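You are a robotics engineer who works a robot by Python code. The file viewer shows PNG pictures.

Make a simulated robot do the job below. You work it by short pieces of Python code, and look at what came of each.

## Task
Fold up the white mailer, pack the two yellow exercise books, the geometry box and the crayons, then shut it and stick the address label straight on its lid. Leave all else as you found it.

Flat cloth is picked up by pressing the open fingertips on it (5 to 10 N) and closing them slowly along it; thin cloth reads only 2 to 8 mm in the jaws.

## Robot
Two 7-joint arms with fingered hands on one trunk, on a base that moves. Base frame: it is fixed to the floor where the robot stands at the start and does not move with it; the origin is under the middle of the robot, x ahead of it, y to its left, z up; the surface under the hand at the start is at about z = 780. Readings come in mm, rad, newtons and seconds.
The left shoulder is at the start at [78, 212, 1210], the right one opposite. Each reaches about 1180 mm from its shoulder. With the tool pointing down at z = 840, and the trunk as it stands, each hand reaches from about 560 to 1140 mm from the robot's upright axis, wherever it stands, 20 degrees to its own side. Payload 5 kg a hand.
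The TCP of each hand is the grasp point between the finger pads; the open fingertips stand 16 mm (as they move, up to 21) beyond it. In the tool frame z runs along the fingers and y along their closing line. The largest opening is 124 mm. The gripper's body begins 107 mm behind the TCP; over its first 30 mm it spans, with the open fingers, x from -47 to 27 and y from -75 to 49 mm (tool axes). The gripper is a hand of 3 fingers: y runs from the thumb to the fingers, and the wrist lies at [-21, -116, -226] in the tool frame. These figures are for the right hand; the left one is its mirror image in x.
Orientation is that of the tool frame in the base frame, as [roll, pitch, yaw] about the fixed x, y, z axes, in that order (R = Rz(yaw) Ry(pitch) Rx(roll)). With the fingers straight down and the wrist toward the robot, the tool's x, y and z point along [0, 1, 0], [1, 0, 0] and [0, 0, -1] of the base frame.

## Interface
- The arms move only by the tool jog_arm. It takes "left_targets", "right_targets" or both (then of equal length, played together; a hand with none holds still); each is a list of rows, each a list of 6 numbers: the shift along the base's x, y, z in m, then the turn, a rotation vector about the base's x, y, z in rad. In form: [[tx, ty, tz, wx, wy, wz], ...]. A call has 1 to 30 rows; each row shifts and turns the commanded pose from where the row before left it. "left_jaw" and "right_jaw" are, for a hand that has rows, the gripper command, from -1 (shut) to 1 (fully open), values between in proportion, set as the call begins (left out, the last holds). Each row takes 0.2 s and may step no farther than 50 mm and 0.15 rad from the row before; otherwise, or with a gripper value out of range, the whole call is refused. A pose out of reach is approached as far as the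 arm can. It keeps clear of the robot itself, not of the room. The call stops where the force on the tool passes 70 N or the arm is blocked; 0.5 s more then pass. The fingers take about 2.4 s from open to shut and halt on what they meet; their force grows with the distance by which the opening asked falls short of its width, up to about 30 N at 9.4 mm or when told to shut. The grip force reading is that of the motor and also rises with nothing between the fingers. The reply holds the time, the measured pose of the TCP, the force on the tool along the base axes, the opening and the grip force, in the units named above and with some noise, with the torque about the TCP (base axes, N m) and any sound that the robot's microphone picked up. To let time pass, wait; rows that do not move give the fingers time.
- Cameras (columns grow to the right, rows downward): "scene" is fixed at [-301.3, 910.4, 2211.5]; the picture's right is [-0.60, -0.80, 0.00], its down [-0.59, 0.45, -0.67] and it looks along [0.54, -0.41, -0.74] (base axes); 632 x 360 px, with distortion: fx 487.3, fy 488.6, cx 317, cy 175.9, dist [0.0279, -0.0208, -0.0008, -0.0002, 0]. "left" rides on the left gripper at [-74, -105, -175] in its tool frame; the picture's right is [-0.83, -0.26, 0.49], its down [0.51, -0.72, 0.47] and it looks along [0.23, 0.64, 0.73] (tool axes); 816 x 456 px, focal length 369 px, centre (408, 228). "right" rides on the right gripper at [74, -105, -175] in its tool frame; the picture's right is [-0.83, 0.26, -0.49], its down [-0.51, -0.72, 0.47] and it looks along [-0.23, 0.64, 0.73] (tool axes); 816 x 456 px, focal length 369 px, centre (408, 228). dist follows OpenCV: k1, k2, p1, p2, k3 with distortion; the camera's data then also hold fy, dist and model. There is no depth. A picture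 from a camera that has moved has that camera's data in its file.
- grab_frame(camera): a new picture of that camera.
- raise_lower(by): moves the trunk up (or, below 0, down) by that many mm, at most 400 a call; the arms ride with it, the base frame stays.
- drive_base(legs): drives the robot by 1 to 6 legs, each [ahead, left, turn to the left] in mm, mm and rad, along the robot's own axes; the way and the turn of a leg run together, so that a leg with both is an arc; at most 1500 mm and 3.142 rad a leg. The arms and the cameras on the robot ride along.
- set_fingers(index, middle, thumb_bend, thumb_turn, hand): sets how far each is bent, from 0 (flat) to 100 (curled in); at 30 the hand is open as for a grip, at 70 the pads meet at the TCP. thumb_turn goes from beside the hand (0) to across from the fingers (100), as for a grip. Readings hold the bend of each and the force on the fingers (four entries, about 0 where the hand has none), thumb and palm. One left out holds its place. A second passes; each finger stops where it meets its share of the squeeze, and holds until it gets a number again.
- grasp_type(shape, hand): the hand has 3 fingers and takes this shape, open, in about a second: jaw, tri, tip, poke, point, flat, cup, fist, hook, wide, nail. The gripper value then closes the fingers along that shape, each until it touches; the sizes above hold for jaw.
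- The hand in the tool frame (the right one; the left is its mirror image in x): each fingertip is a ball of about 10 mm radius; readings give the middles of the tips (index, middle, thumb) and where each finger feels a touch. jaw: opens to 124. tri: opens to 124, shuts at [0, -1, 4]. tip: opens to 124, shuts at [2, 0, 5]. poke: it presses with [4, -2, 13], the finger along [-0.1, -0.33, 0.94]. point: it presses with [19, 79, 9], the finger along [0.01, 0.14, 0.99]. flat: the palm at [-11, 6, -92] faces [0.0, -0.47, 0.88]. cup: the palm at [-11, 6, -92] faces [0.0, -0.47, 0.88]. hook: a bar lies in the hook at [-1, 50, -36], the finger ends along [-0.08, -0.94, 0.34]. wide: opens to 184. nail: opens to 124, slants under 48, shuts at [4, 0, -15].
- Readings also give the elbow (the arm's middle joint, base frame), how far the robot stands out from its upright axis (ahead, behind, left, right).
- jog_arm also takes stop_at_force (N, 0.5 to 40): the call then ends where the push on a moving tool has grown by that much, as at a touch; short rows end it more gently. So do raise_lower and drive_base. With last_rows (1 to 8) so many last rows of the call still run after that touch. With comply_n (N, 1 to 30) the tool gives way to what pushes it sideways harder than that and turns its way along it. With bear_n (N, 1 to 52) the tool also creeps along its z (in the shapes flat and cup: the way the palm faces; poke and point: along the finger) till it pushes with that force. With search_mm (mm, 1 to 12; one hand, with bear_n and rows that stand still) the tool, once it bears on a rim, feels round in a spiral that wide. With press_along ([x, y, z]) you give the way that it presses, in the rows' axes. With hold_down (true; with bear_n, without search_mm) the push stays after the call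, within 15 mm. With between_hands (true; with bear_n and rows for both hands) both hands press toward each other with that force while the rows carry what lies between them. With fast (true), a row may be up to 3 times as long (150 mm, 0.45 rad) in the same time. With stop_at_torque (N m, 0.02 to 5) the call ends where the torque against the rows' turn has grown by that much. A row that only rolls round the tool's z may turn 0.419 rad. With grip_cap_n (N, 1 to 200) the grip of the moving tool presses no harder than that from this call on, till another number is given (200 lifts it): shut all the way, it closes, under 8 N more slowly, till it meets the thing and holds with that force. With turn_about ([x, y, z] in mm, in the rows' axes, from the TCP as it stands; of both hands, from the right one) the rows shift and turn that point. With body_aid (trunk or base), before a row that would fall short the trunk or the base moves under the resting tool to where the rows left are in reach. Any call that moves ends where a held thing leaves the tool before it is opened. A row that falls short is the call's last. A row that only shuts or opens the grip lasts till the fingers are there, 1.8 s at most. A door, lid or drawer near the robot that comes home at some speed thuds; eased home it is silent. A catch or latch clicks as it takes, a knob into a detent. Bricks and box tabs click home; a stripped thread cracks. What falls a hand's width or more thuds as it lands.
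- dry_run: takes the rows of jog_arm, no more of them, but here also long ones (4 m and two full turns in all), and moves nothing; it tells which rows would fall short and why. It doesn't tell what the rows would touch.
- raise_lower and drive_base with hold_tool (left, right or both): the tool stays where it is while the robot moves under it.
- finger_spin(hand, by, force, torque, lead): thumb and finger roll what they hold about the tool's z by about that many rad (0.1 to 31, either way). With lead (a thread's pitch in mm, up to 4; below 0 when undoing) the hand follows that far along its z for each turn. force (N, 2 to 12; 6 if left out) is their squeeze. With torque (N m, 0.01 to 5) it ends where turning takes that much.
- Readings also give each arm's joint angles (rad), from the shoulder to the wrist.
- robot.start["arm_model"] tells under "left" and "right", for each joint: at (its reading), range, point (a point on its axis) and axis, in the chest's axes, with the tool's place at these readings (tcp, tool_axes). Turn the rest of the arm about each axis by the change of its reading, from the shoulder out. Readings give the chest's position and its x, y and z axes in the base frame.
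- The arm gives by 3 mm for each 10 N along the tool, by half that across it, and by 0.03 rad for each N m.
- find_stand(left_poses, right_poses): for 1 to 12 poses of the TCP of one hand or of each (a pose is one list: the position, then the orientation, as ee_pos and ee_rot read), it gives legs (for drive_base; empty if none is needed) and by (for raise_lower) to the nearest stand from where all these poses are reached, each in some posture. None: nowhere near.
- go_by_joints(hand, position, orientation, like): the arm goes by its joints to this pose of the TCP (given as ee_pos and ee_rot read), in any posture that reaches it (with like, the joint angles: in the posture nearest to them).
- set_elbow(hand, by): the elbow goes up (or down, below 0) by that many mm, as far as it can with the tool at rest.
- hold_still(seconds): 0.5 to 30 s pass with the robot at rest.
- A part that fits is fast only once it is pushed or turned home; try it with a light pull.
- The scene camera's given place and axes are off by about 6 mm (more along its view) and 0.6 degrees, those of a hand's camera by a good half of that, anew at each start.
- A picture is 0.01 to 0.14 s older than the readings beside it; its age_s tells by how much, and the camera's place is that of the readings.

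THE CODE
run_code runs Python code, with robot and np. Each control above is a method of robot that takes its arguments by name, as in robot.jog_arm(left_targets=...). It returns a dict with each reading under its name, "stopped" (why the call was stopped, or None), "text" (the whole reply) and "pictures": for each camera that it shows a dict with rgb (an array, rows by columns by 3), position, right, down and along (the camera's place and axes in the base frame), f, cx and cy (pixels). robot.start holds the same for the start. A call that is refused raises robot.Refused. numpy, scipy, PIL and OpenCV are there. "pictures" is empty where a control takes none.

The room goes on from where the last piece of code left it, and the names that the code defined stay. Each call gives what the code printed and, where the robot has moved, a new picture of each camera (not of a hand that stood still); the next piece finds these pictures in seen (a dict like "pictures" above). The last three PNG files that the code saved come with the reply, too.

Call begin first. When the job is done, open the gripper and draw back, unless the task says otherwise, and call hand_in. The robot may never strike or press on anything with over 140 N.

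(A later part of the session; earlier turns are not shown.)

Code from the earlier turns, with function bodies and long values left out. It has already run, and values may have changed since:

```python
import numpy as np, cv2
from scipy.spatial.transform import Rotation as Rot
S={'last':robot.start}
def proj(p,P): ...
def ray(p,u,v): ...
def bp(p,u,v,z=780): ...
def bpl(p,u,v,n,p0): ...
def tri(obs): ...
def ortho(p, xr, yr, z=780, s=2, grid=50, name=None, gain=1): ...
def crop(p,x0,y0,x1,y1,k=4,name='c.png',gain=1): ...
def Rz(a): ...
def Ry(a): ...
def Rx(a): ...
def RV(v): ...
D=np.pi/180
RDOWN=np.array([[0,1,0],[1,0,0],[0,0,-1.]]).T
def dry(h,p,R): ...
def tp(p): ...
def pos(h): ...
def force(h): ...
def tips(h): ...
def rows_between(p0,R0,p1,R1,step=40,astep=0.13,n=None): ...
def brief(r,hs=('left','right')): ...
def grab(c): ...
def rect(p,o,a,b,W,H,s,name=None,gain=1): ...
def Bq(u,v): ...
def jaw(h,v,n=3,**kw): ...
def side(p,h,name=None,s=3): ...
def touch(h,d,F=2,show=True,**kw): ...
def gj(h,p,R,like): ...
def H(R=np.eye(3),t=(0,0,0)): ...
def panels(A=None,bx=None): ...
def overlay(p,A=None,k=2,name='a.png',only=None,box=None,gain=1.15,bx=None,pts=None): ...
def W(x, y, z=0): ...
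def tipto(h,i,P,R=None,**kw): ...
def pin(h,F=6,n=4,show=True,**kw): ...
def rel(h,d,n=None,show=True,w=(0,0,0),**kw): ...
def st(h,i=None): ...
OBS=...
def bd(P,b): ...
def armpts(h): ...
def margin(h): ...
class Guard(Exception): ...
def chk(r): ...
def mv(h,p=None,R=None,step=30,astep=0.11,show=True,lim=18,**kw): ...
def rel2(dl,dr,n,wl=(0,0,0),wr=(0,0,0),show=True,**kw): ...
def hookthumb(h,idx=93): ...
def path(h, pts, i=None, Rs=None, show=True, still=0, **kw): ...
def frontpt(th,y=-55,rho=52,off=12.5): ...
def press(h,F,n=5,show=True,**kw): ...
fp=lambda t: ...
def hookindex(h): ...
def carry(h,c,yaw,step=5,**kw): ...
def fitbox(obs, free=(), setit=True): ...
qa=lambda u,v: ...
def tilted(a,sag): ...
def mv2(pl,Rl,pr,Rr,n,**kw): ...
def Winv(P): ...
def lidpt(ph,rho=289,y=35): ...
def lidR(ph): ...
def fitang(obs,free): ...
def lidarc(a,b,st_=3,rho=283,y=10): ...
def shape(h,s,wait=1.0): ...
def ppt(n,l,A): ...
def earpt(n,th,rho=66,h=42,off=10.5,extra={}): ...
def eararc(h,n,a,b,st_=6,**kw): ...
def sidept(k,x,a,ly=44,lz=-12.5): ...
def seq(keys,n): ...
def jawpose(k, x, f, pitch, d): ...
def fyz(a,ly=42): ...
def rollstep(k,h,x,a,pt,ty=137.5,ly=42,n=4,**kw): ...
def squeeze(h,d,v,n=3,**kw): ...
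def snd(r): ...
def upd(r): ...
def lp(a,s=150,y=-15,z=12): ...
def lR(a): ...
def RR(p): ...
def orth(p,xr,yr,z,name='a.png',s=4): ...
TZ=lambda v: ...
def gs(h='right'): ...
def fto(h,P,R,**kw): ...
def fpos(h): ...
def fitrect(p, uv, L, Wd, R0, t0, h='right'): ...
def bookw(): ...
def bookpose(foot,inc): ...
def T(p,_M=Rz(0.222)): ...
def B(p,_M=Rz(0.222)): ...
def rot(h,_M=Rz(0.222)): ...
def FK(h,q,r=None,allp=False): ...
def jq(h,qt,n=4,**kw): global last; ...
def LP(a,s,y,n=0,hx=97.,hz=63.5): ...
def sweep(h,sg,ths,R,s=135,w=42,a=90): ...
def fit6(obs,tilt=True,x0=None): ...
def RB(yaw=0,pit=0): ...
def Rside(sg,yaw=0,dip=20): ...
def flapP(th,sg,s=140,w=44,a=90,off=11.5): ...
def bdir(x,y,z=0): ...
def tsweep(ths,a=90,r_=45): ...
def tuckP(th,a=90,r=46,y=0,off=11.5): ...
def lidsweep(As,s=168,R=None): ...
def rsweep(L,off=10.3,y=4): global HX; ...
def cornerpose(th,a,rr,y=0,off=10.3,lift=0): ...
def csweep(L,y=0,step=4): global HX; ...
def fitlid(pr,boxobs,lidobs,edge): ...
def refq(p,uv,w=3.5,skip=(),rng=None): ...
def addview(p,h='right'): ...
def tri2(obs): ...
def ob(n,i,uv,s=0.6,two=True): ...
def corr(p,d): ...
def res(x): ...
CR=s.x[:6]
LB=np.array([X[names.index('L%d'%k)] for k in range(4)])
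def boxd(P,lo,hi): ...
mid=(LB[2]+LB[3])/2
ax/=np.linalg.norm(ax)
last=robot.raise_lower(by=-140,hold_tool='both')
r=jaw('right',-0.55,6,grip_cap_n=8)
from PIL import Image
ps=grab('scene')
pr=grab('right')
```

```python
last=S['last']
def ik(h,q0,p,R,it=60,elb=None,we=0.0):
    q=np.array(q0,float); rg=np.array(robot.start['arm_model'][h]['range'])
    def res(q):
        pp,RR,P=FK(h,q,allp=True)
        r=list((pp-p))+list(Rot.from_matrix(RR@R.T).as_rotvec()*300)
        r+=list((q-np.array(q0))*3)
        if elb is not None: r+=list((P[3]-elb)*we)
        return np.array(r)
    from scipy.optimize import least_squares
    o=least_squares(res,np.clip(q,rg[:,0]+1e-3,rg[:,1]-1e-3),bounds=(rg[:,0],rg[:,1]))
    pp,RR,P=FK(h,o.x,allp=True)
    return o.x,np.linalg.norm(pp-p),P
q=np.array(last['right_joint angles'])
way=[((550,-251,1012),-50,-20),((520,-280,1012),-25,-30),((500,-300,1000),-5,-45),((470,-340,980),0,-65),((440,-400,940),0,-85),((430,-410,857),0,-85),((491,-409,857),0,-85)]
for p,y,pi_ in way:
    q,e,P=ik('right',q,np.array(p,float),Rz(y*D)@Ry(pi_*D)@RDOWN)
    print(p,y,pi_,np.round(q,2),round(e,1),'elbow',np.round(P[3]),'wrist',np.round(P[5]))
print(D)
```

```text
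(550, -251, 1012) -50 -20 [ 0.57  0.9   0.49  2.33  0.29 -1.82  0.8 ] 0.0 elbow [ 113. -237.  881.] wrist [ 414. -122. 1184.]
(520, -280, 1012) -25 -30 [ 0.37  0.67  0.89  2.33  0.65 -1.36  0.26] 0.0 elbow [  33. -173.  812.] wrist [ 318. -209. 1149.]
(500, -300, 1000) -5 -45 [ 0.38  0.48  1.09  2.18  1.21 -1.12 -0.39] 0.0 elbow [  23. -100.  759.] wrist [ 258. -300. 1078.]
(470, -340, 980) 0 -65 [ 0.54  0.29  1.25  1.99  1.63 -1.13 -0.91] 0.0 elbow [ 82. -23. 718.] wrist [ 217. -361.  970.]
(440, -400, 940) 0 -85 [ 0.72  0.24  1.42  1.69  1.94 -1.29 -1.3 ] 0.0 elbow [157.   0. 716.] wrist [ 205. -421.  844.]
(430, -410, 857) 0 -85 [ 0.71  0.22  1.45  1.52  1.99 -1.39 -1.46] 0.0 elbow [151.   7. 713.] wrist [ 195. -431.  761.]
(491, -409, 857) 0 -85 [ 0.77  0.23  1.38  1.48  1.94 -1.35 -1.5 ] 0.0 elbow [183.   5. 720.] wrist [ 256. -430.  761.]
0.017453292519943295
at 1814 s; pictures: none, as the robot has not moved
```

```python
def marg_q(h,q):
    pp,RR,P=FK(h,q,allp=True); sh,el,wr=P[1],P[3],P[5]
    Pp=np.array([sh+(el-sh)*t for t in (.3,.6,.8,1)]+[el+(wr-el)*t for t in (.25,.5,.7,.85,1)]); rad=np.array([60,60,60,70,55,78,80,68,55])
    return {k:round((bd(Pp,b)-rad).min()) for k,b in OBS.items() if k in('cabinet','table','wallR')}
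for yaw in (0,-5,-10):
    q=np.array(last['right_joint angles'])
    way=[((550,-251,1012),-50,-20),((540,-260,1012),-25,-30),((520,-280,1000),yaw-5,-45),((490,-330,980),yaw,-65),((465,-395,930),yaw,-85),((460,-405,857),yaw,-85),((493,-408,857),yaw,-85)]
    for p,y,pi_ in way:
        q,e,P=ik('right',q,np.array(p,float),Rz(y*D)@Ry(pi_*D)@RDOWN)
        print(p,y,pi_,np.round(q,2),round(e,1),'elbow',np.round(P[3]),'wrist',np.round(P[5]),marg_q('right',q))
print(last['text'])
```

```text
(550, -251, 1012) -50 -20 [ 0.57  0.9   0.49  2.33  0.29 -1.82  0.8 ] 0.0 elbow [ 113. -237.  881.] wrist [ 414. -122. 1184.] {'cabinet': 53, 'wallR': 293, 'table': 215}
(540, -260, 1012) -25 -30 [ 0.38  0.71  0.82  2.34  0.6  -1.36  0.33] 0.0 elbow [  41. -184.  821.] wrist [ 338. -189. 1149.] {'cabinet': 106, 'wallR': 332, 'table': 225}
(520, -280, 1000) -5 -45 [ 0.35  0.5   1.03  2.21  1.16 -1.05 -0.31] 0.0 elbow [  13. -109.  766.] wrist [ 278. -280. 1078.] {'cabinet': 90, 'wallR': 265, 'table': 216}
(490, -330, 980) 0 -65 [ 0.52  0.3   1.19  2.    1.62 -1.06 -0.9 ] 0.0 elbow [ 73. -26. 719.] wrist [ 237. -351.  970.] {'cabinet': 44, 'wallR': 194, 'table': 174}
(465, -395, 930) 0 -85 [ 0.71  0.23  1.36  1.67  1.95 -1.25 -1.34] 0.0 elbow [157.   4. 715.] wrist [ 230. -416.  834.] {'cabinet': 32, 'wallR': 129, 'table': 126}
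(460, -405, 857) 0 -85 [ 0.71  0.22  1.39  1.52  1.99 -1.34 -1.49] 0.0 elbow [155.   8. 713.] wrist [ 225. -426.  761.] {'cabinet': 26, 'wallR': 119, 'table': 130}
(493, -408, 857) 0 -85 [ 0.75  0.23  1.36  1.48  1.97 -1.32 -1.51] 0.0 elbow [173.   3. 718.] wrist [ 258. -429.  761.] {'cabinet': 48, 'wallR': 116, 'table': 101}
(550, -251, 1012) -50 -20 [ 0.57  0.9   0.49  2.33  0.29 -1.82  0.8 ] 0.0 elbow [ 113. -237.  881.] wrist [ 414. -122. 1184.] {'cabinet': 53, 'wallR': 293, 'table': 215}
(540, -260, 1012) -25 -30 [ 0.38  0.71  0.82  2.34  0.6  -1.36  0.33] 0.0 elbow [  41. -184.  821.] wrist [ 338. -189. 1149.] {'cabinet': 106, 'wallR': 332, 'table': 225}
(520, -280, 1000) -10 -45 [ 0.29  0.51  1.    2.25  1.03 -0.97 -0.18] 0.0 elbow [ -10. -114.  774.] wrist [ 279. -259. 1078.] {'cabinet': 97, 'wallR': 286, 'table': 222}
(490, -330, 980) -5 -65 [ 0.46  0.28  1.16  2.05  1.56 -0.94 -0.86] 0.0 elbow [ 49. -18. 717.] wrist [ 236. -329.  970.] {'cabinet': 52, 'wallR': 216, 'table': 180}
(465, -395, 930) -5 -85 [ 0.69  0.19  1.35  1.72  1.94 -1.16 -1.38] 0.0 elbow [149.  21. 708.] wrist [ 229. -396.  834.] {'cabinet': 33, 'wallR': 149, 'table': 129}
(460, -405, 857) -5 -85 [ 0.7   0.18  1.38  1.58  1.99 -1.25 -1.53] 0.0 elbow [149.  27. 707.] wrist [ 224. -406.  761.] {'cabinet': 27, 'wallR': 139, 'table': 132}
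(493, -408, 857) -5 -85 [ 0.73  0.19  1.35  1.54  1.97 -1.23 -1.55] 0.0 elbow [167.  22. 711.] wrist [ 257. -409.  761.] {'cabinet': 57, 'wallR': 136, 'table': 102}
(550, -251, 1012) -50 -20 [ 0.57  0.9   0.49  2.33  0.29 -1.82  0.8 ] 0.0 elbow [ 113. -237.  881.] wrist [ 414. -122. 1184.] {'cabinet': 53, 'wallR': 293, 'table': 215}
(540, -260, 1012) -25 -30 [ 0.38  0.71  0.82  2.34  0.6  -1.36  0.33] 0.0 elbow [  41. -184.  821.] wrist [ 338. -189. 1149.] {'cabinet': 106, 'wallR': 332, 'table': 225}
(520, -280, 1000) -15 -45 [ 0.26  0.52  0.97  2.3   0.88 -0.94 -0.04] 0.0 elbow [ -21. -116.  778.] wrist [ 281. -238. 1078.] {'cabinet': 107, 'wallR': 307, 'table': 224}
(490, -330, 980) -10 -65 [ 0.4   0.27  1.13  2.11  1.48 -0.81 -0.81] 0.0 elbow [ 24. -12. 717.] wrist [ 237. -307.  970.] {'cabinet': 64, 'wallR': 238, 'table': 186}
(465, -395, 930) -10 -85 [ 0.68  0.15  1.34  1.78  1.93 -1.06 -1.41] 0.0 elbow [143.  39. 703.] wrist [ 230. -375.  834.] {'cabinet': 40, 'wallR': 170, 'table': 130}
(460, -405, 857) -10 -85 [ 0.69  0.14  1.37  1.63  1.99 -1.16 -1.57] 0.0 elbow [146.  47. 702.] wrist [ 225. -385.  761.] {'cabinet': 33, 'wallR': 160, 'table': 133}
(493, -408, 857) -10 -85 [ 0.73  0.15  1.34  1.59  1.97 -1.14 -1.59] 0.0 elbow [164.  41. 706.] wrist [ 258. -388.  761.] {'cabinet': 61, 'wallR': 157, 'table': 101}
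time: 1814.4
left_ee_pos: [489.3, 684.5, 1009.8]
left_ee_rot: [2.965, -0.001, 1.271]
left_contact_force: [0.3, 0.9, 0.2]
left_mean force: [-0.09, 0.07, -0.07]
left_ft_torque: [0.0, 0.02, -0.02]
left_grip_width: 0.0
left_grasp_force: 0.1
left_shape: poke
left_bend: [71.0, 93.0, 100.0, 100.0]
left_finger forces: [0.1, 0.1, 0.0, 0.0, 0.1, 0.1]
left_fingertips: [[-4.2, 1.5, 3.9], [12.3, -3.3, -55.7], [-9.1, -3.8, -49.8]]
left_joint angles: [1.539, 1.173, -0.773, 2.316, 1.159, -1.18, 0.548]
left_elbow: [40.9, 1035.4, 1072.1]
right_ee_pos: [591.8, -123.7, 1011.9]
right_ee_rot: [2.791, -0.003, 0.919]
right_contact_force: [-0.6, -0.2, 0.1]
right_mean force: [0.02, -0.05, 0.05]
right_ft_torque: [0.0, 0.02, -0.03]
right_grip_width: 27.1
right_grasp_force: 0.0
right_shape: jaw
right_bend: [61.0, 61.0, 61.0, 100.0]
right_finger forces: [0.1, 0.1, 0.0, 0.1, 0.1, 0.1]
right_fingertips: [[7.9, 23.7, 5.4], [-15.4, 24.5, 5.6], [0.2, -25.6, 3.5]]
right_joint angles: [0.564, 0.892, 0.501, 2.334, 0.293, -1.819, 0.794]
right_elbow: [161.9, -205.1, 876.3]
right joints allow a turn about the tool's z of: [0.349, -4.363]
trunk travel left (down, up): [-359.0, 204.0]
robot x, y, heading: [-82.6, 346.3, 0.217]
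stands out: [688.0, 282.0, 734.0, 687.0]
chest position: [-17.5, 364.1, 1176.8]
chest axes: [[0.8267, 0.1848, -0.5314], [-0.2182, 0.9759, 0.0], [0.5186, 0.116, 0.8471]]
stops so far: 3, the hardest at 78 N
at 1814 s; pictures: none, as the robot has not moved
```

```python
def RR_(y,p): return Rz(y*D)@Ry(p*D)@RDOWN
for p,y,pi_ in [((540,-260,1012),-25,-30),((520,-280,1000),-9,-45),((490,-330,980),-4,-65)]:
    r=mv('right',p,RR_(y,pi_),show=False); print(r['stopped'],np.round(pos('right')),r['right_joint angles'],np.round(T(r['right_elbow'])),margin('right'),np.round(force('right'),1))
    if r['stopped']: break
```

```text
None [ 539. -260. 1012.] [0.34, 0.728, 0.829, 2.347, 0.613, -1.337, 0.36] [  28. -189.  829.] (np.float64(100.66605588011234), 'cabinet') [ 0.5 -0.2 -0.5]
None [ 518. -283.  999.] [0.188, 0.571, 1.002, 2.243, 1.07, -0.876, -0.136] [ -44. -136.  798.] (np.float64(84.57420760489879), 'cabinet') [ 0.1 -0.  -0.7]
None [ 491. -328.  980.] [0.227, 0.398, 1.072, 2.047, 1.738, -0.688, -0.899] [-45. -66. 755.] (np.float64(32.9362095449366), 'cabinet') [ 0.2 -0.1 -0.1]
at 1821 s; pictures: scene, right
```

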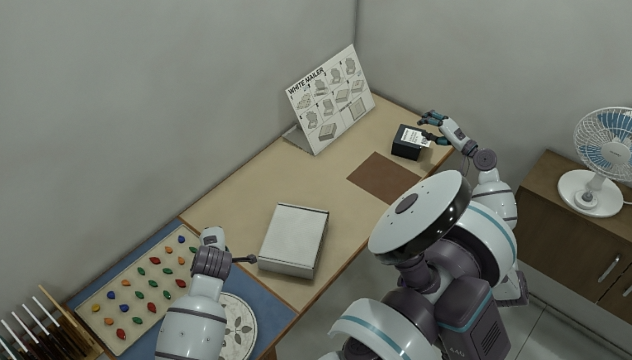

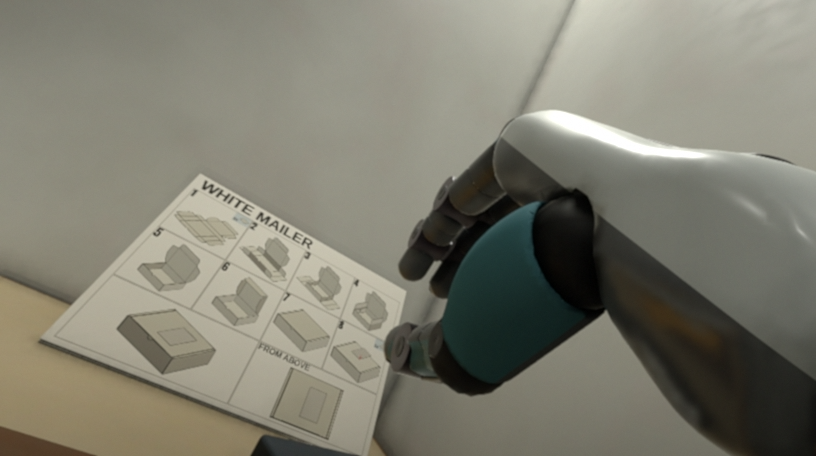

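```python
r=upd(robot.set_elbow(hand='right',by=-60)); print(r['stopped'],np.round(pos('right')),r['right_joint angles'],np.round(T(r['right_elbow'])),margin('right'),np.round(force('right'),1)); print(r['text'][:300])
```

```text
None [ 491. -329.  980.] [0.578, 0.243, 1.215, 2.047, 1.508, -1.079, -0.874] [100.  -2. 708.] (np.float64(67.97143222180168), 'cabinet') [-0.1 -0.1  0.8]
time: 1822.3
left_ee_pos: [488.9, 684.3, 1010.0]
left_ee_rot: [2.965, -0.001, 1.271]
left_contact_force: [0.0, 0.2, -0.3]
left_ft_torque: [0.03, -0.01, 0.0]
left_grip_width: 0.0
left_grasp_force: 0.1
left_shape: poke
left_bend: [71.0, 93.0, 100.0, 100.0]
left_finger forces: [0.1, 0.0, 0.0, 0.0, 0.1,
at 1822 s; pictures: scene
```

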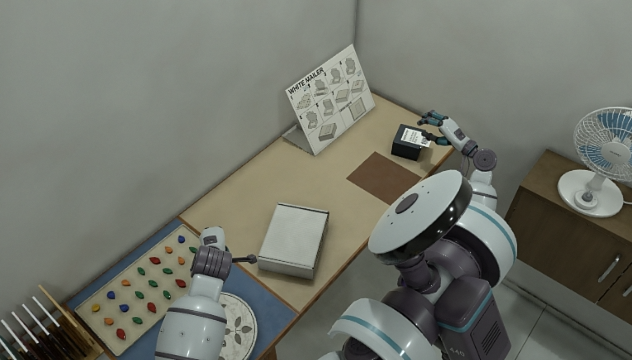

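```python
for p,y,pi_ in [((475,-365,965),-4,-76),((460,-405,945),-4,-85)]:
    r=mv('right',p,RR_(y,pi_),show=False); print(r['stopped'],np.round(pos('right')),r['right_joint angles'],np.round(T(r['right_elbow'])),margin('right'),np.round(force('right'),1))
    if r['stopped']: break
```

```text
None [ 475. -365.  966.] [0.646, 0.209, 1.295, 1.894, 1.749, -1.103, -1.141] [129.  15. 707.] (np.float64(51.48509522963772), 'cabinet') [0.3 0.2 0. ]
None [ 460. -406.  944.] [0.716, 0.222, 1.37, 1.714, 1.923, -1.185, -1.332] [159.   9. 714.] (np.float64(33.5672741378161), 'cabinet') [0.4 1.1 0.5]
at 1825 s; pictures: scene, right
```

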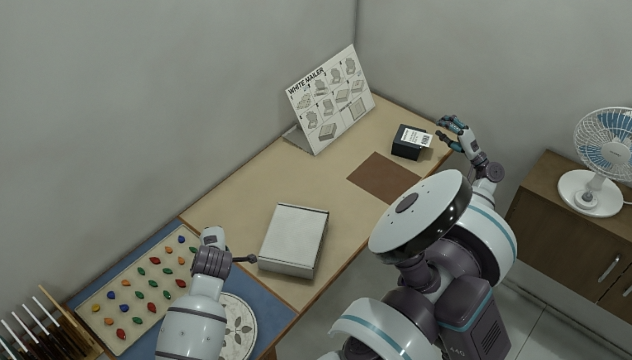

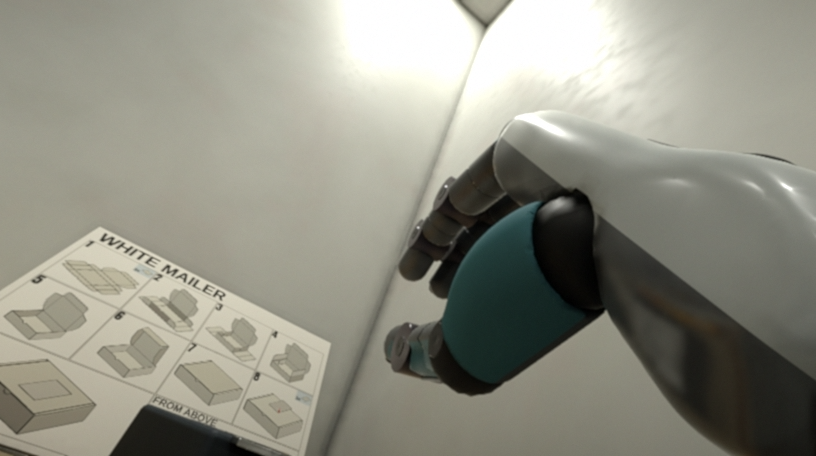

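```python
r=mv('right',(455,-406,900),RR_(-4,-85),step=12,stop_at_force=4)
if not r['stopped']:
    r=mv('right',(455,-406,862),RR_(-4,-85),step=5,stop_at_force=3)
print(r['right_joint angles'],r['right_finger forces'])
```

```text
t=1827.3 stopped=None
 right: p=[ 455.6 -404.7  901.1] rv=[ -3.  -84.6  -3.4] F=[-0.5 -0.9 -0.5] w=27.1 gf=0.1 ff=[0.0, 0.0, 0.0, 0.0, 0.0, 0.1] elb=[151.  19. 711.]
   margin 32 cabinet
t=1829.7 stopped=None
 right: p=[ 455.7 -406.5  860.7] rv=[ -3.2 -85.   -3. ] F=[ 0.1  1.3 -0.3] w=27.1 gf=0.0 ff=[0.1, 0.0, 0.0, 0.0, 0.0, 0.0] elb=[154.  23. 710.]
   margin 32 cabinet
[0.709, 0.188, 1.401, 1.573, 1.977, -1.285, -1.503] [0.1, 0.0, 0.0, 0.0, 0.0, 0.0]
at 1830 s; pictures: scene, right
```

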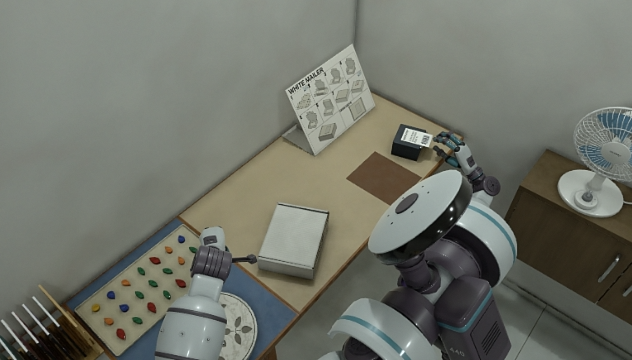

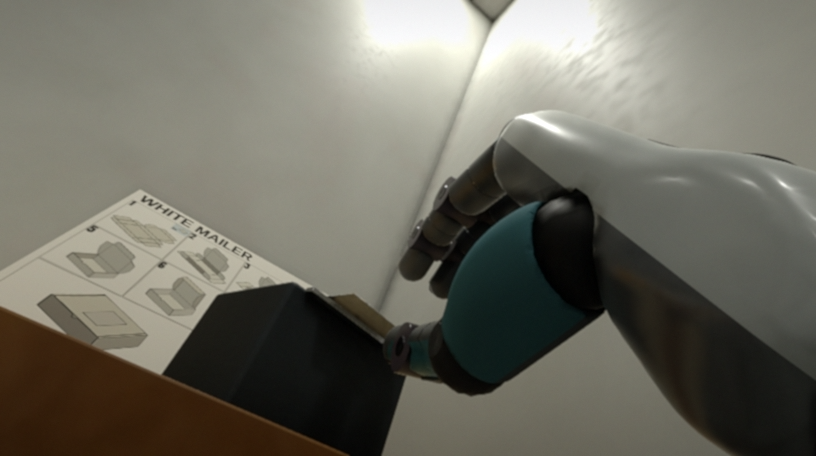

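```python
print(CR)
p=corr(grab('right'),CR); pA=p
import cv2
def show(p,box,k,lines=[],pts=[],name='o.png',gain=1.0):
    x0,y0,x1,y1=box
    im=np.clip(p['rgb'][y0:y1,x0:x1].astype(float)*gain,0,255).astype(np.uint8)
    im=cv2.resize(im,None,fx=k,fy=k,interpolation=cv2.INTER_CUBIC); im=np.ascontiguousarray(im)
    f=lambda P:tuple(int(round(a)) for a in ((np.array(proj(p,P)).ravel()[:2]-[x0,y0]+0.5)*k))
    for L in lines:
        for a,b in zip(L,list(L[1:])+[L[0]]): cv2.line(im,f(a),f(b),(255,0,0),1)
    for P in pts: cv2.circle(im,f(P),3,(0,255,0),-1)
    Image.fromarray(im).save(name)
show(p,(270,230,470,400),5,[LB],list(tips('right')),gain=1.6)
show(p,(270,230,470,400),5,name='o2.png',gain=1.8)
```

```text
[-1.26096807e-03 -2.07265299e-03  4.83797032e-03 -2.70076782e+00
 -2.03403226e-01  2.89798572e+00]
at 1830 s; pictures: o.png, o2.png
```

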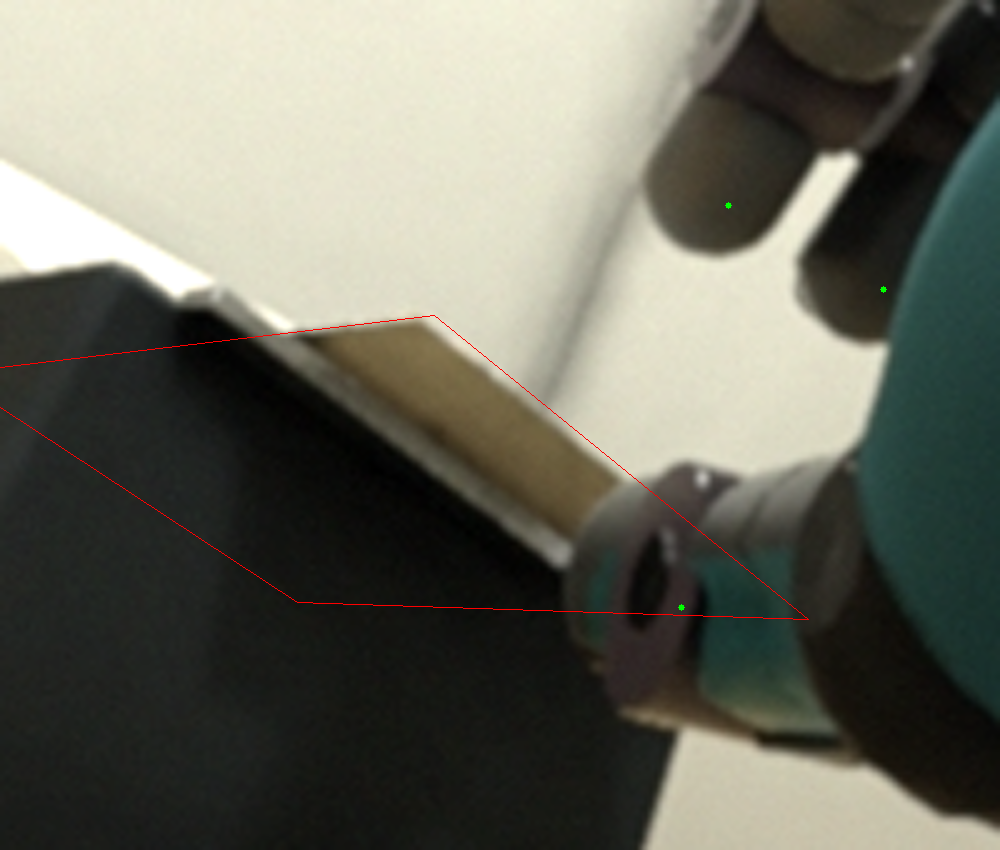

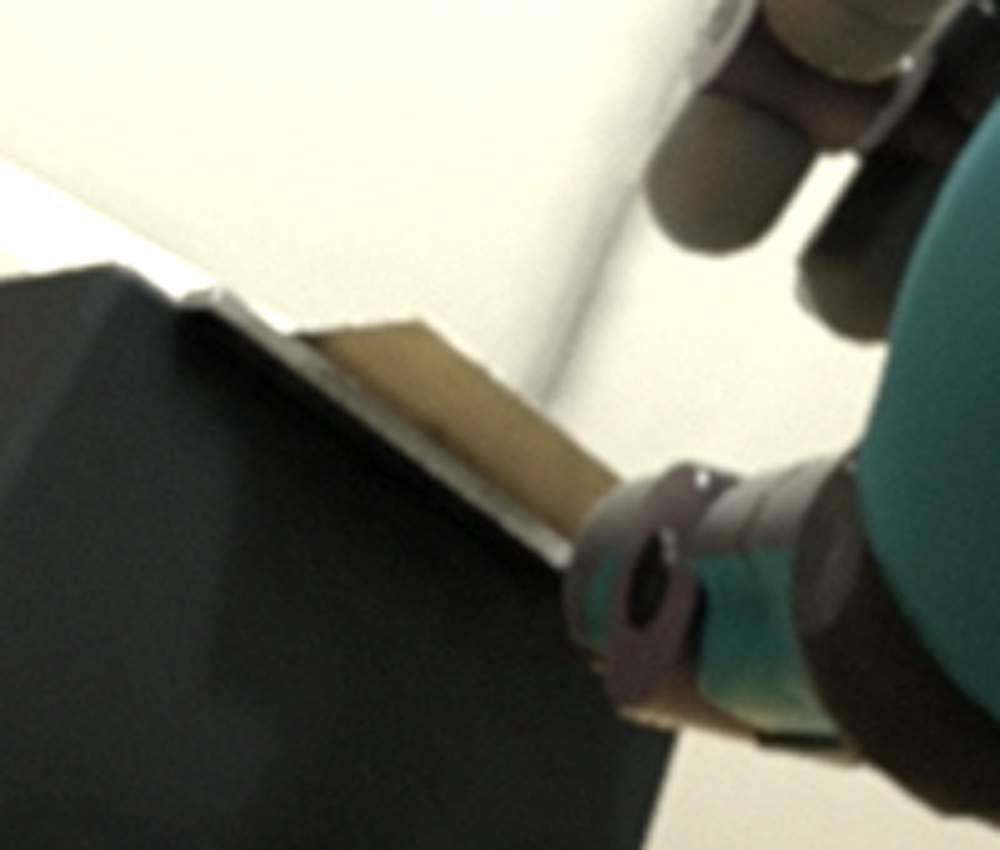

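```python
Rp=RR_(-4,-85)
r=mv('right',(478,-408,858),Rp,step=4,stop_at_force=2)
if not r['stopped']:
    r=mv('right',(494.5,-408,857.5),Rp,step=2.5,stop_at_force=1.5)
print(np.round(tips('right'),1), r['right_finger forces'])
p=corr(grab('right'),CR); pB=p
show(p,(270,200,470,400),4,[LB],list(tips('right')),gain=1.6)
```

```text
t=1831.3 stopped=None
 right: p=[ 477.7 -407.8  856. ] rv=[ -3.3 -85.   -3.1] F=[-0.1 -0.6 -0.4] w=27.1 gf=0.1 ff=[0.1, 0.1, 0.0, 0.1, 0.0, 0.0] elb=[165.  22. 712.]
   margin 46 cabinet
t=1833.2 stopped=None
 right: p=[ 494.7 -408.   859.4] rv=[ -2.7 -85.   -3.6] F=[0.  0.2 1.3] w=27.1 gf=0.1 ff=[0.1, 0.0, 0.0, 0.0, 0.1, 0.0] elb=[173.  20. 714.]
   margin 57 cabinet
[[ 502.6 -400.8  882.6]
 [ 501.3 -424.1  883.2]
 [ 496.  -407.7  833.6]] [0.1, 0.0, 0.0, 0.0, 0.1, 0.0]
at 1833 s; pictures: scene, right, o.png
```

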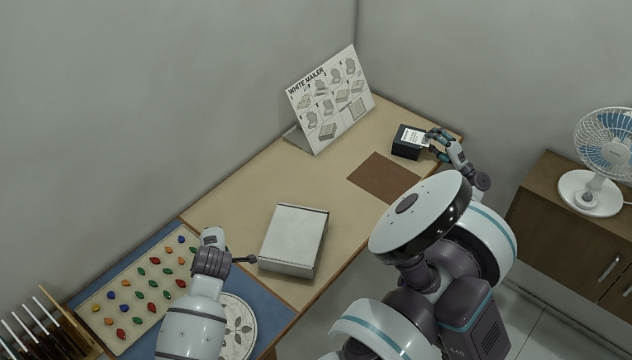

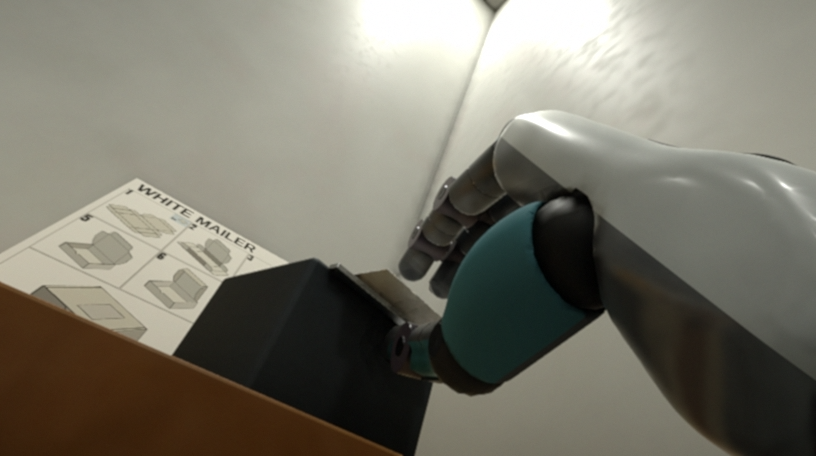

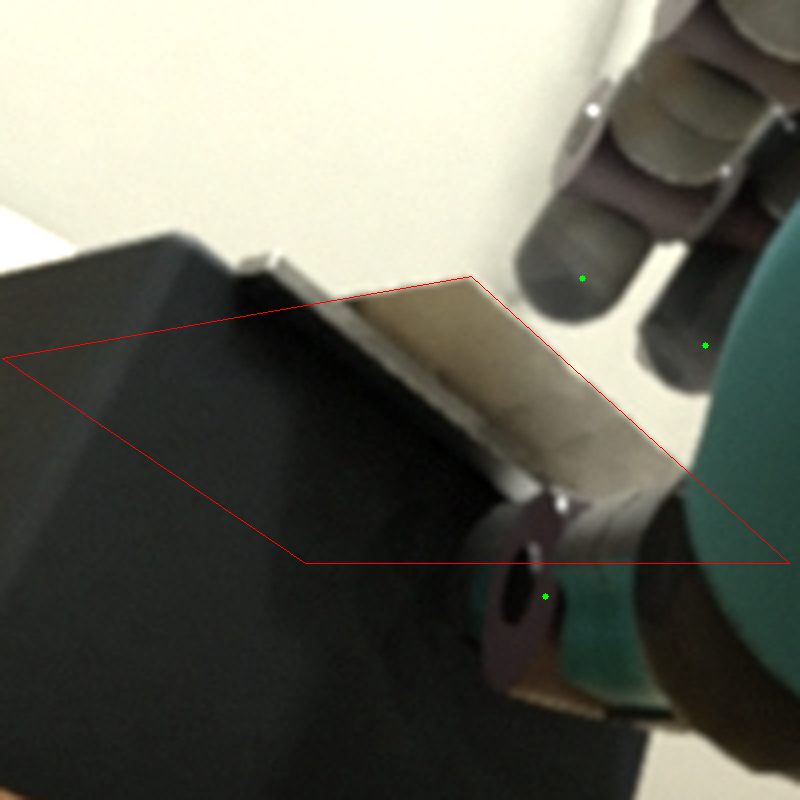

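```python
rel('right',(0,0,-2),n=2)
r=upd(robot.hold_still(seconds=0.5)); print(np.round(pos('right'),1), r['right_mean force'])
r=jaw('right',-0.8,n=2,grip_cap_n=7); brief(r,('right',))
r=jaw('right',-1,n=4,grip_cap_n=7); brief(r,('right',)); print(r['right_fingertips'],r['right_mean force'])
print(r['text'][r['text'].find('right_ee_pos'):])
p=corr(grab('right'),CR); pC=p
show(p,(270,200,470,400),4,[LB],list(tips('right')),gain=1.6)
```

```text
right tip=[ 496.1 -407.6  832.2] F=[ 0.3  0.6 -0.1] ff=[0.0, 0.0, 0.0, 0.0, 0.1, 0.1] touch=None 
[ 494.9 -408.   858. ] [0.05, -0.22, -0.12]
t=1835.6 stopped=None
 right: p=[ 494.9 -408.   858.1] rv=[ -2.7 -85.   -3.6] F=[0.3 0.  0.8] w=13.2 gf=0.1 ff=[0.0, 0.0, 0.1, 0.0, 0.1, 0.0] elb=[173.  20. 714.]
t=1837.4 stopped=None
 right: p=[ 494.9 -408.   858.1] rv=[ -2.6 -85.   -3.6] F=[ 0.7 -0.7  1.8] w=0.6 gf=7.2 ff=[4.1, 1.4, 0.0, 0.0, 5.2, 0.0] elb=[173.  20. 714.]
  ! right_touch: [[8.0, -0.7, 4.4], [-15.2, -0.3, 5.8], [1.0, -1.3, 2.9]]
[[8.7, 7.5, 4.7], [-15.4, 8.4, 4.0], [-0.6, -10.7, 2.8]] [-0.03, 0.18, -0.03]
right_ee_pos: [572.6, -289.0, 858.1]
right_ee_rot: [1.657, -0.008, 1.722]
right_contact_force: [0.8, -0.5, 1.8]
right_mean force: [-0.03, 0.18, -0.03]
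right_ft_torque: [0.04, -0.02, 0.0]
right_grip_width: 0.6
right_grasp_force: 7.2
right_shape: jaw
right_bend: [71.0, 70.0, 69.0, 100.0]
right_finger forces: [4.1, 1.4, 0.0, 0.0, 5.2, 0.0]
right_fingertips: [[8.7, 7.5, 4.7], [-15.4, 8.4, 4.0], [-0.6, -10.7, 2.8]]
right_touch: [[8.0, -0.7, 4.4], [-15.2, -0.3, 5.8], [1.0, -1.3, 2.9]]
right_joint angles: [0.752, 0.195, 1.36, 1.532, 1.951, -1.257, -1.531]
right_elbow: [164.4, 57.5, 713.8]
right joints allow a turn about the tool's z of: [3.84, -1.92]
trunk travel left (down, up): [-359.0, 204.0]
robot x, y, heading: [-82.6, 346.3, 0.217]
stands out: [688.0, 282.0, 734.0, 817.0]
chest position: [-16.6, 365.0, 1176.0]
chest axes: [[0.8271, 0.1849, -0.5308], [-0.2182, 0.9759, 0.0], [0.518, 0.1158, 0.8475]]
stops so far: 3, the hardest at 78 N
at 1837 s; pictures: scene, right, o.png
```

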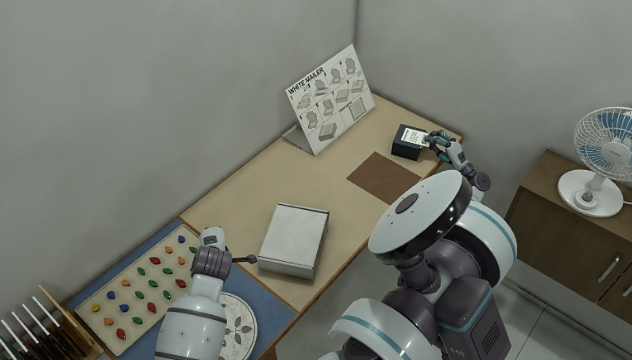

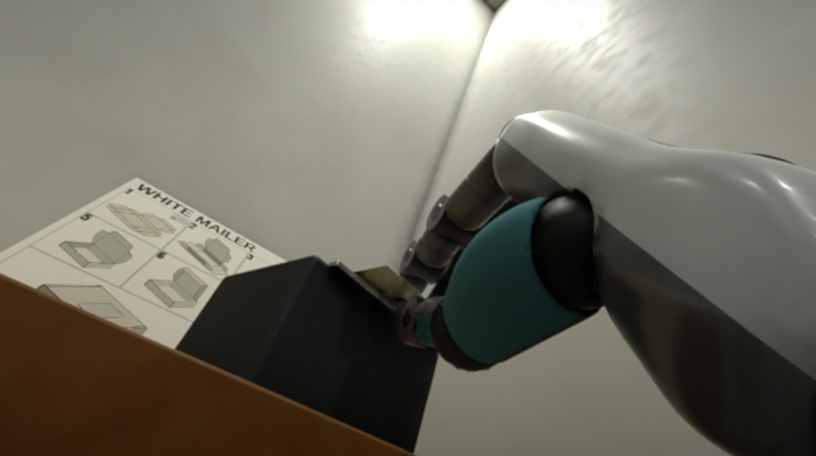

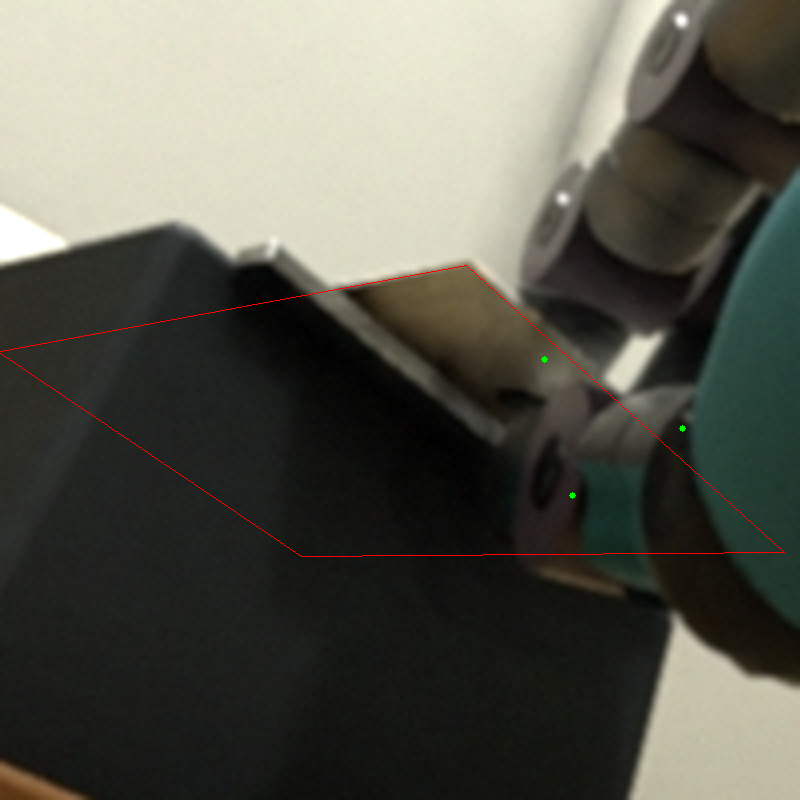

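```python
axh=np.array([ax[0],ax[1],0]); axh/=np.linalg.norm(axh)
r=touch('right',-8*axh+np.array([0,0,2]),F=3)
r=upd(robot.hold_still(seconds=0.6)); print(np.round(pos('right'),1), T(r['right_mean force']), r['right_finger forces'], r['right_ft_torque'],r.get('right_touch'))
p=corr(grab('right'),CR)
show(p,(270,200,470,400),4,[LB],list(tips('right')),gain=1.6)
crop(grab('scene'),380,105,470,175,10,'c.png')
```

```text
t=1838.7 stopped=None
 right: p=[ 486.6 -410.3  859.3] rv=[ -2.6 -85.   -3.6] F=[0.4 0.1 0.1] w=0.6 gf=6.8 ff=[4.1, 1.3, 0.0, 0.0, 5.1, 0.0] elb=[174.  18. 710.]
  ! right_touch: [[8.3, -1.2, 5.6], [-15.6, 0.6, 4.4], [1.4, -1.9, 1.5]]
[ 486.8 -410.3  859.4] [ 0.22153955 -0.24478608  0.38      ] [4.1, 1.3, 0.1, 0.0, 5.3, 0.0] [0.03, 0.01, 0.03] [[7.7, -0.8, 5.0], [-15.8, 0.8, 4.8], [0.8, -2.2, 1.8]]
at 1839 s; pictures: scene, right, o.png, c.png
```

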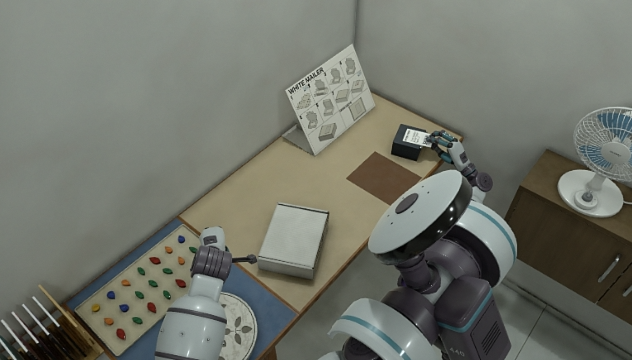

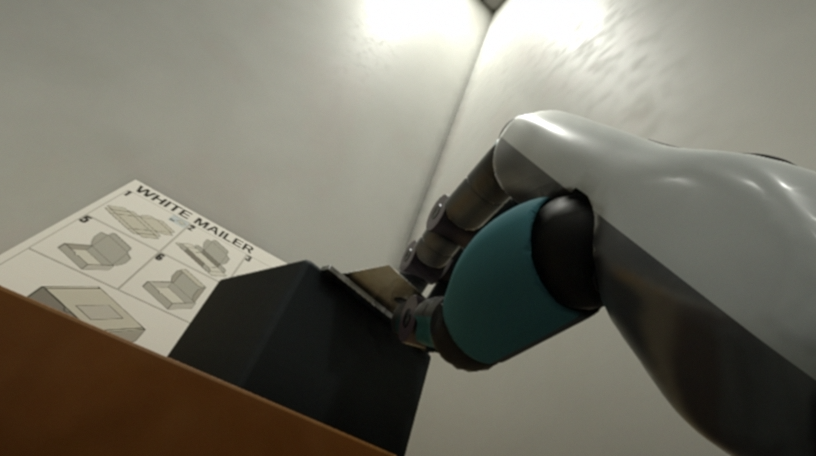

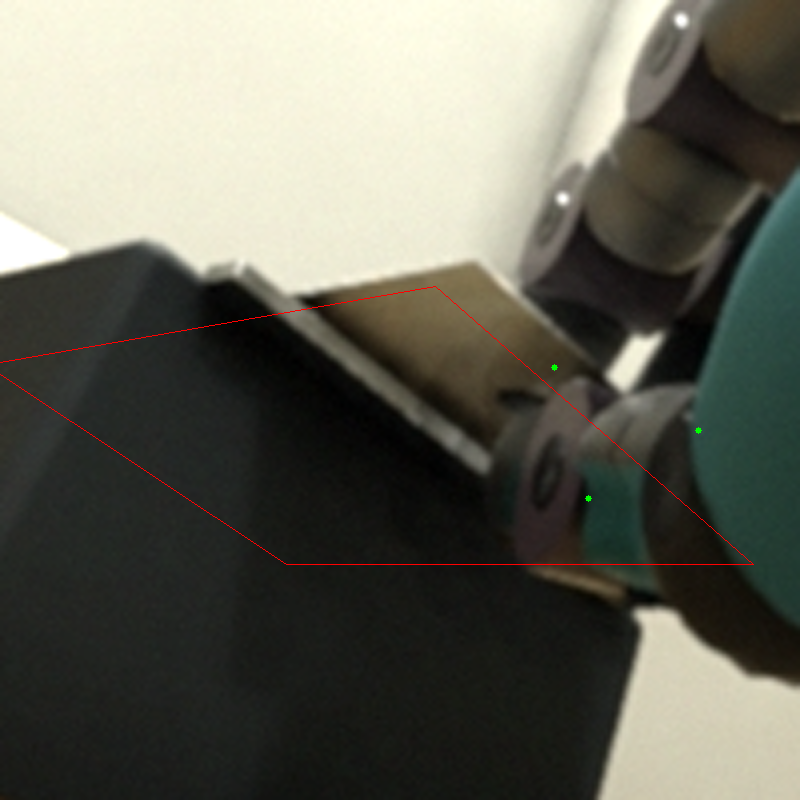

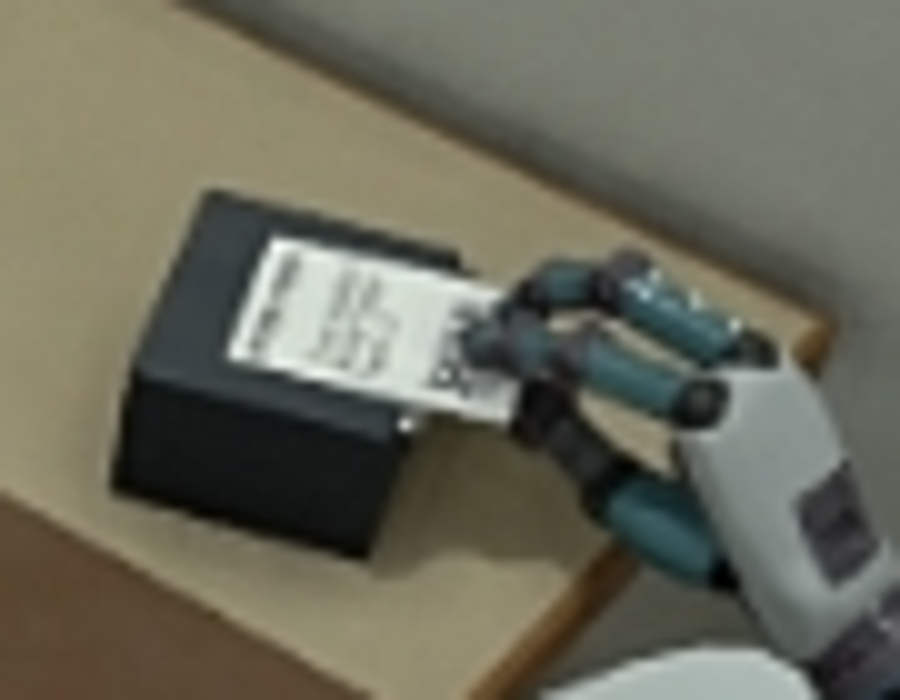

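```python
r=touch('right',-14*axh+np.array([0,0,14]),F=3)
r=touch('right',-4*axh+np.array([0,0,26]),F=3)
r=upd(robot.hold_still(seconds=0.6)); print(np.round(pos('right'),1), T(r['right_mean force']), r['right_finger forces'], r['right_ft_torque'],r.get('right_touch'),margin('right'))
p=corr(grab('right'),CR)
show(p,(200,200,470,420),4,[],list(tips('right')),gain=1.5)
crop(grab('scene'),380,95,480,175,9,'c.png')
```

```text
t=1841.7 stopped=None
 right: p=[ 472.  -413.3  874.2] rv=[ -2.5 -85.1  -3.4] F=[0.5 0.2 0.3] w=0.1 gf=7.1 ff=[3.2, 1.8, 0.0, 0.0, 5.2, 0.0] elb=[168.  13. 711.]
  ! right_touch: [[9.4, -1.5, 4.1], [-15.8, -0.7, 4.1], [1.4, -0.4, 2.8]]
t=1844.9 stopped=None
 right: p=[ 468.9 -415.4  900.1] rv=[ -2.7 -84.9  -3.6] F=[ 0.3 -0.2  0.4] w=0.7 gf=7.0 ff=[3.8, 1.6, 0.0, 0.1, 5.6, 0.0] elb=[165.   9. 716.]
  ! right_touch: [[8.1, -1.1, 4.4], [-15.7, -0.4, 3.0], [0.5, -1.8, 2.4]]
[ 469.  -415.6  899.9] [-0.2168028   0.03868523 -0.14      ] [3.9, 1.7, 0.1, 0.1, 5.6, 0.1] [-0.01, 0.02, -0.04] [[7.5, -0.8, 4.5], [-15.7, -1.0, 3.0], [-0.2, -1.7, 2.8]] (np.float64(35.212242845361075), 'cabinet')
at 1846 s; pictures: scene, right, o.png, c.png
```

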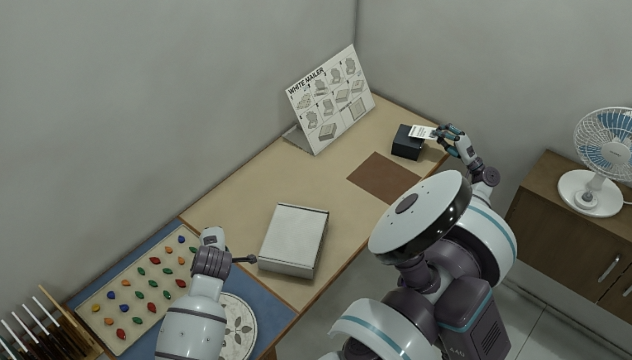

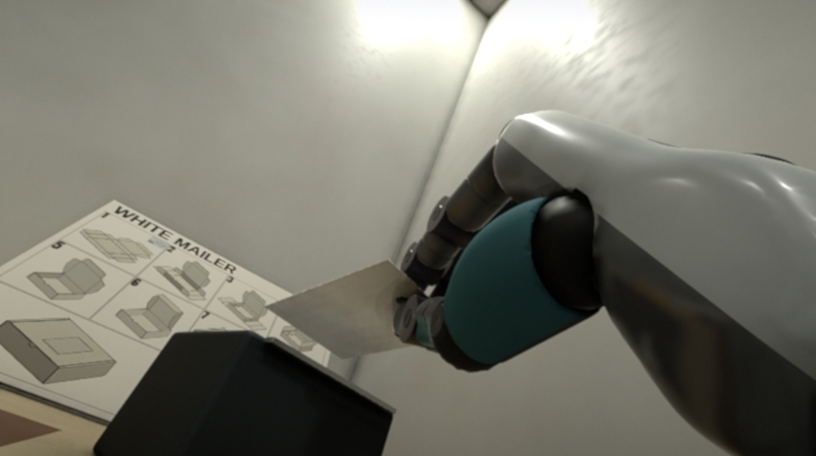

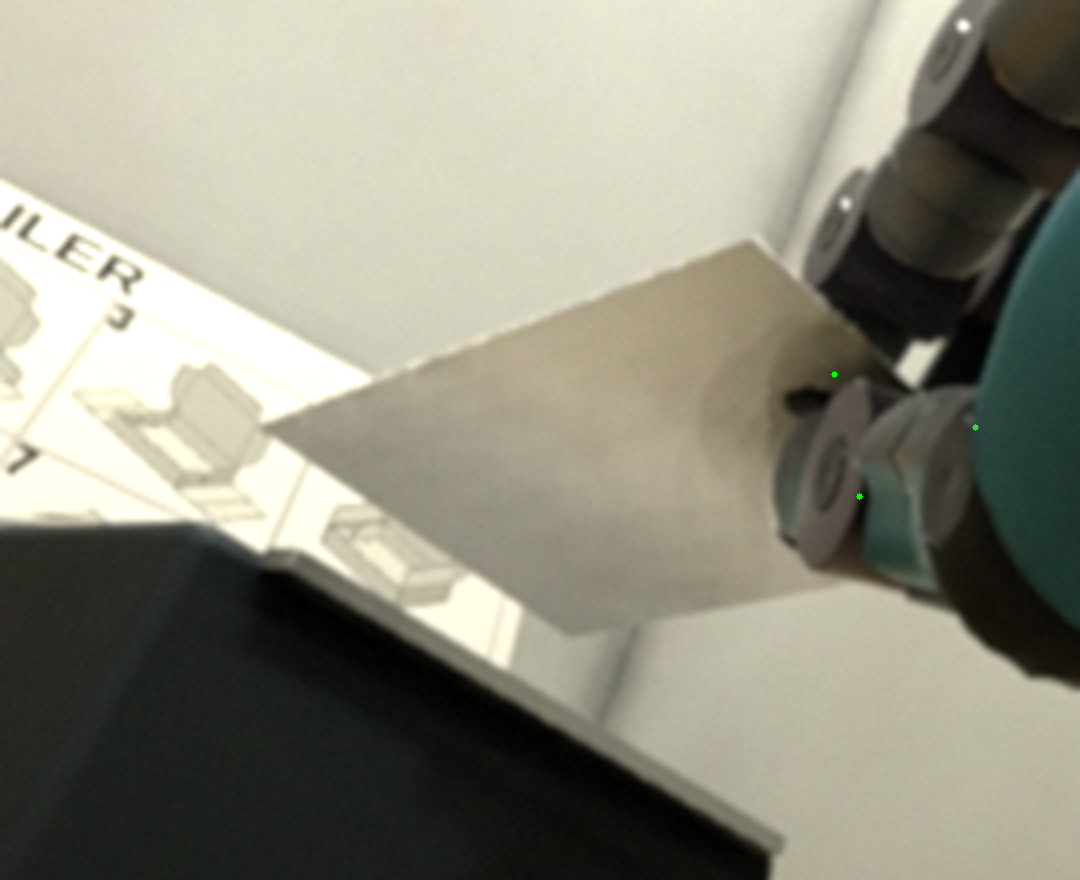

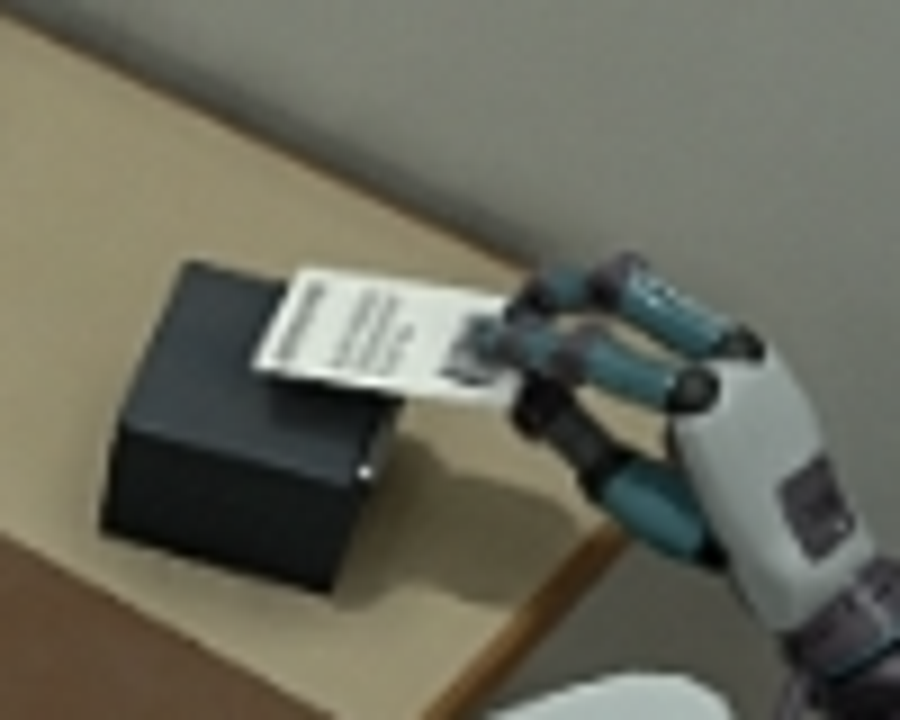

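```python
r=mv('right',(475,-405,950),rot('right'),step=8)
r=mv('right',(490,-300,975),rot('right'),step=12)
print(r['right_joint angles'])
pD=corr(grab('right'),CR); sD=grab('scene')
show(pD,(200,200,470,420),4,[],[],gain=1.3)
```

```text
t=1847.8 stopped=None
 right: p=[ 476.5 -403.6  951.5] rv=[ -2.5 -84.9  -3.4] F=[-0.7  0.1 -0.6] w=0.7 gf=6.9 ff=[3.8, 1.7, 0.0, 0.0, 5.6, 0.1] elb=[168.   9. 718.]
  ! right_touch: [[8.2, -1.1, 4.4], [-15.7, -1.5, 2.6], [0.4, -1.7, 1.9]]
   margin 45 cabinet
t=1850.9 stopped=None
 right: p=[ 489.3 -299.9  975. ] rv=[ -2.6 -85.   -3.6] F=[-0.5  0.3  0.1] w=0.4 gf=7.0 ff=[3.7, 1.3, 0.1, 0.1, 5.1, 0.1] elb=[166.  92. 695.]
  ! right_touch: [[7.7, -2.5, 3.9], [-16.1, -0.2, 3.9], [-0.7, -2.5, 4.1]]
   margin 90 cabinet
[0.723, 0.047, 1.29, 1.988, 1.815, -1.093, -1.239]
at 1851 s; pictures: scene, right, o.png
```

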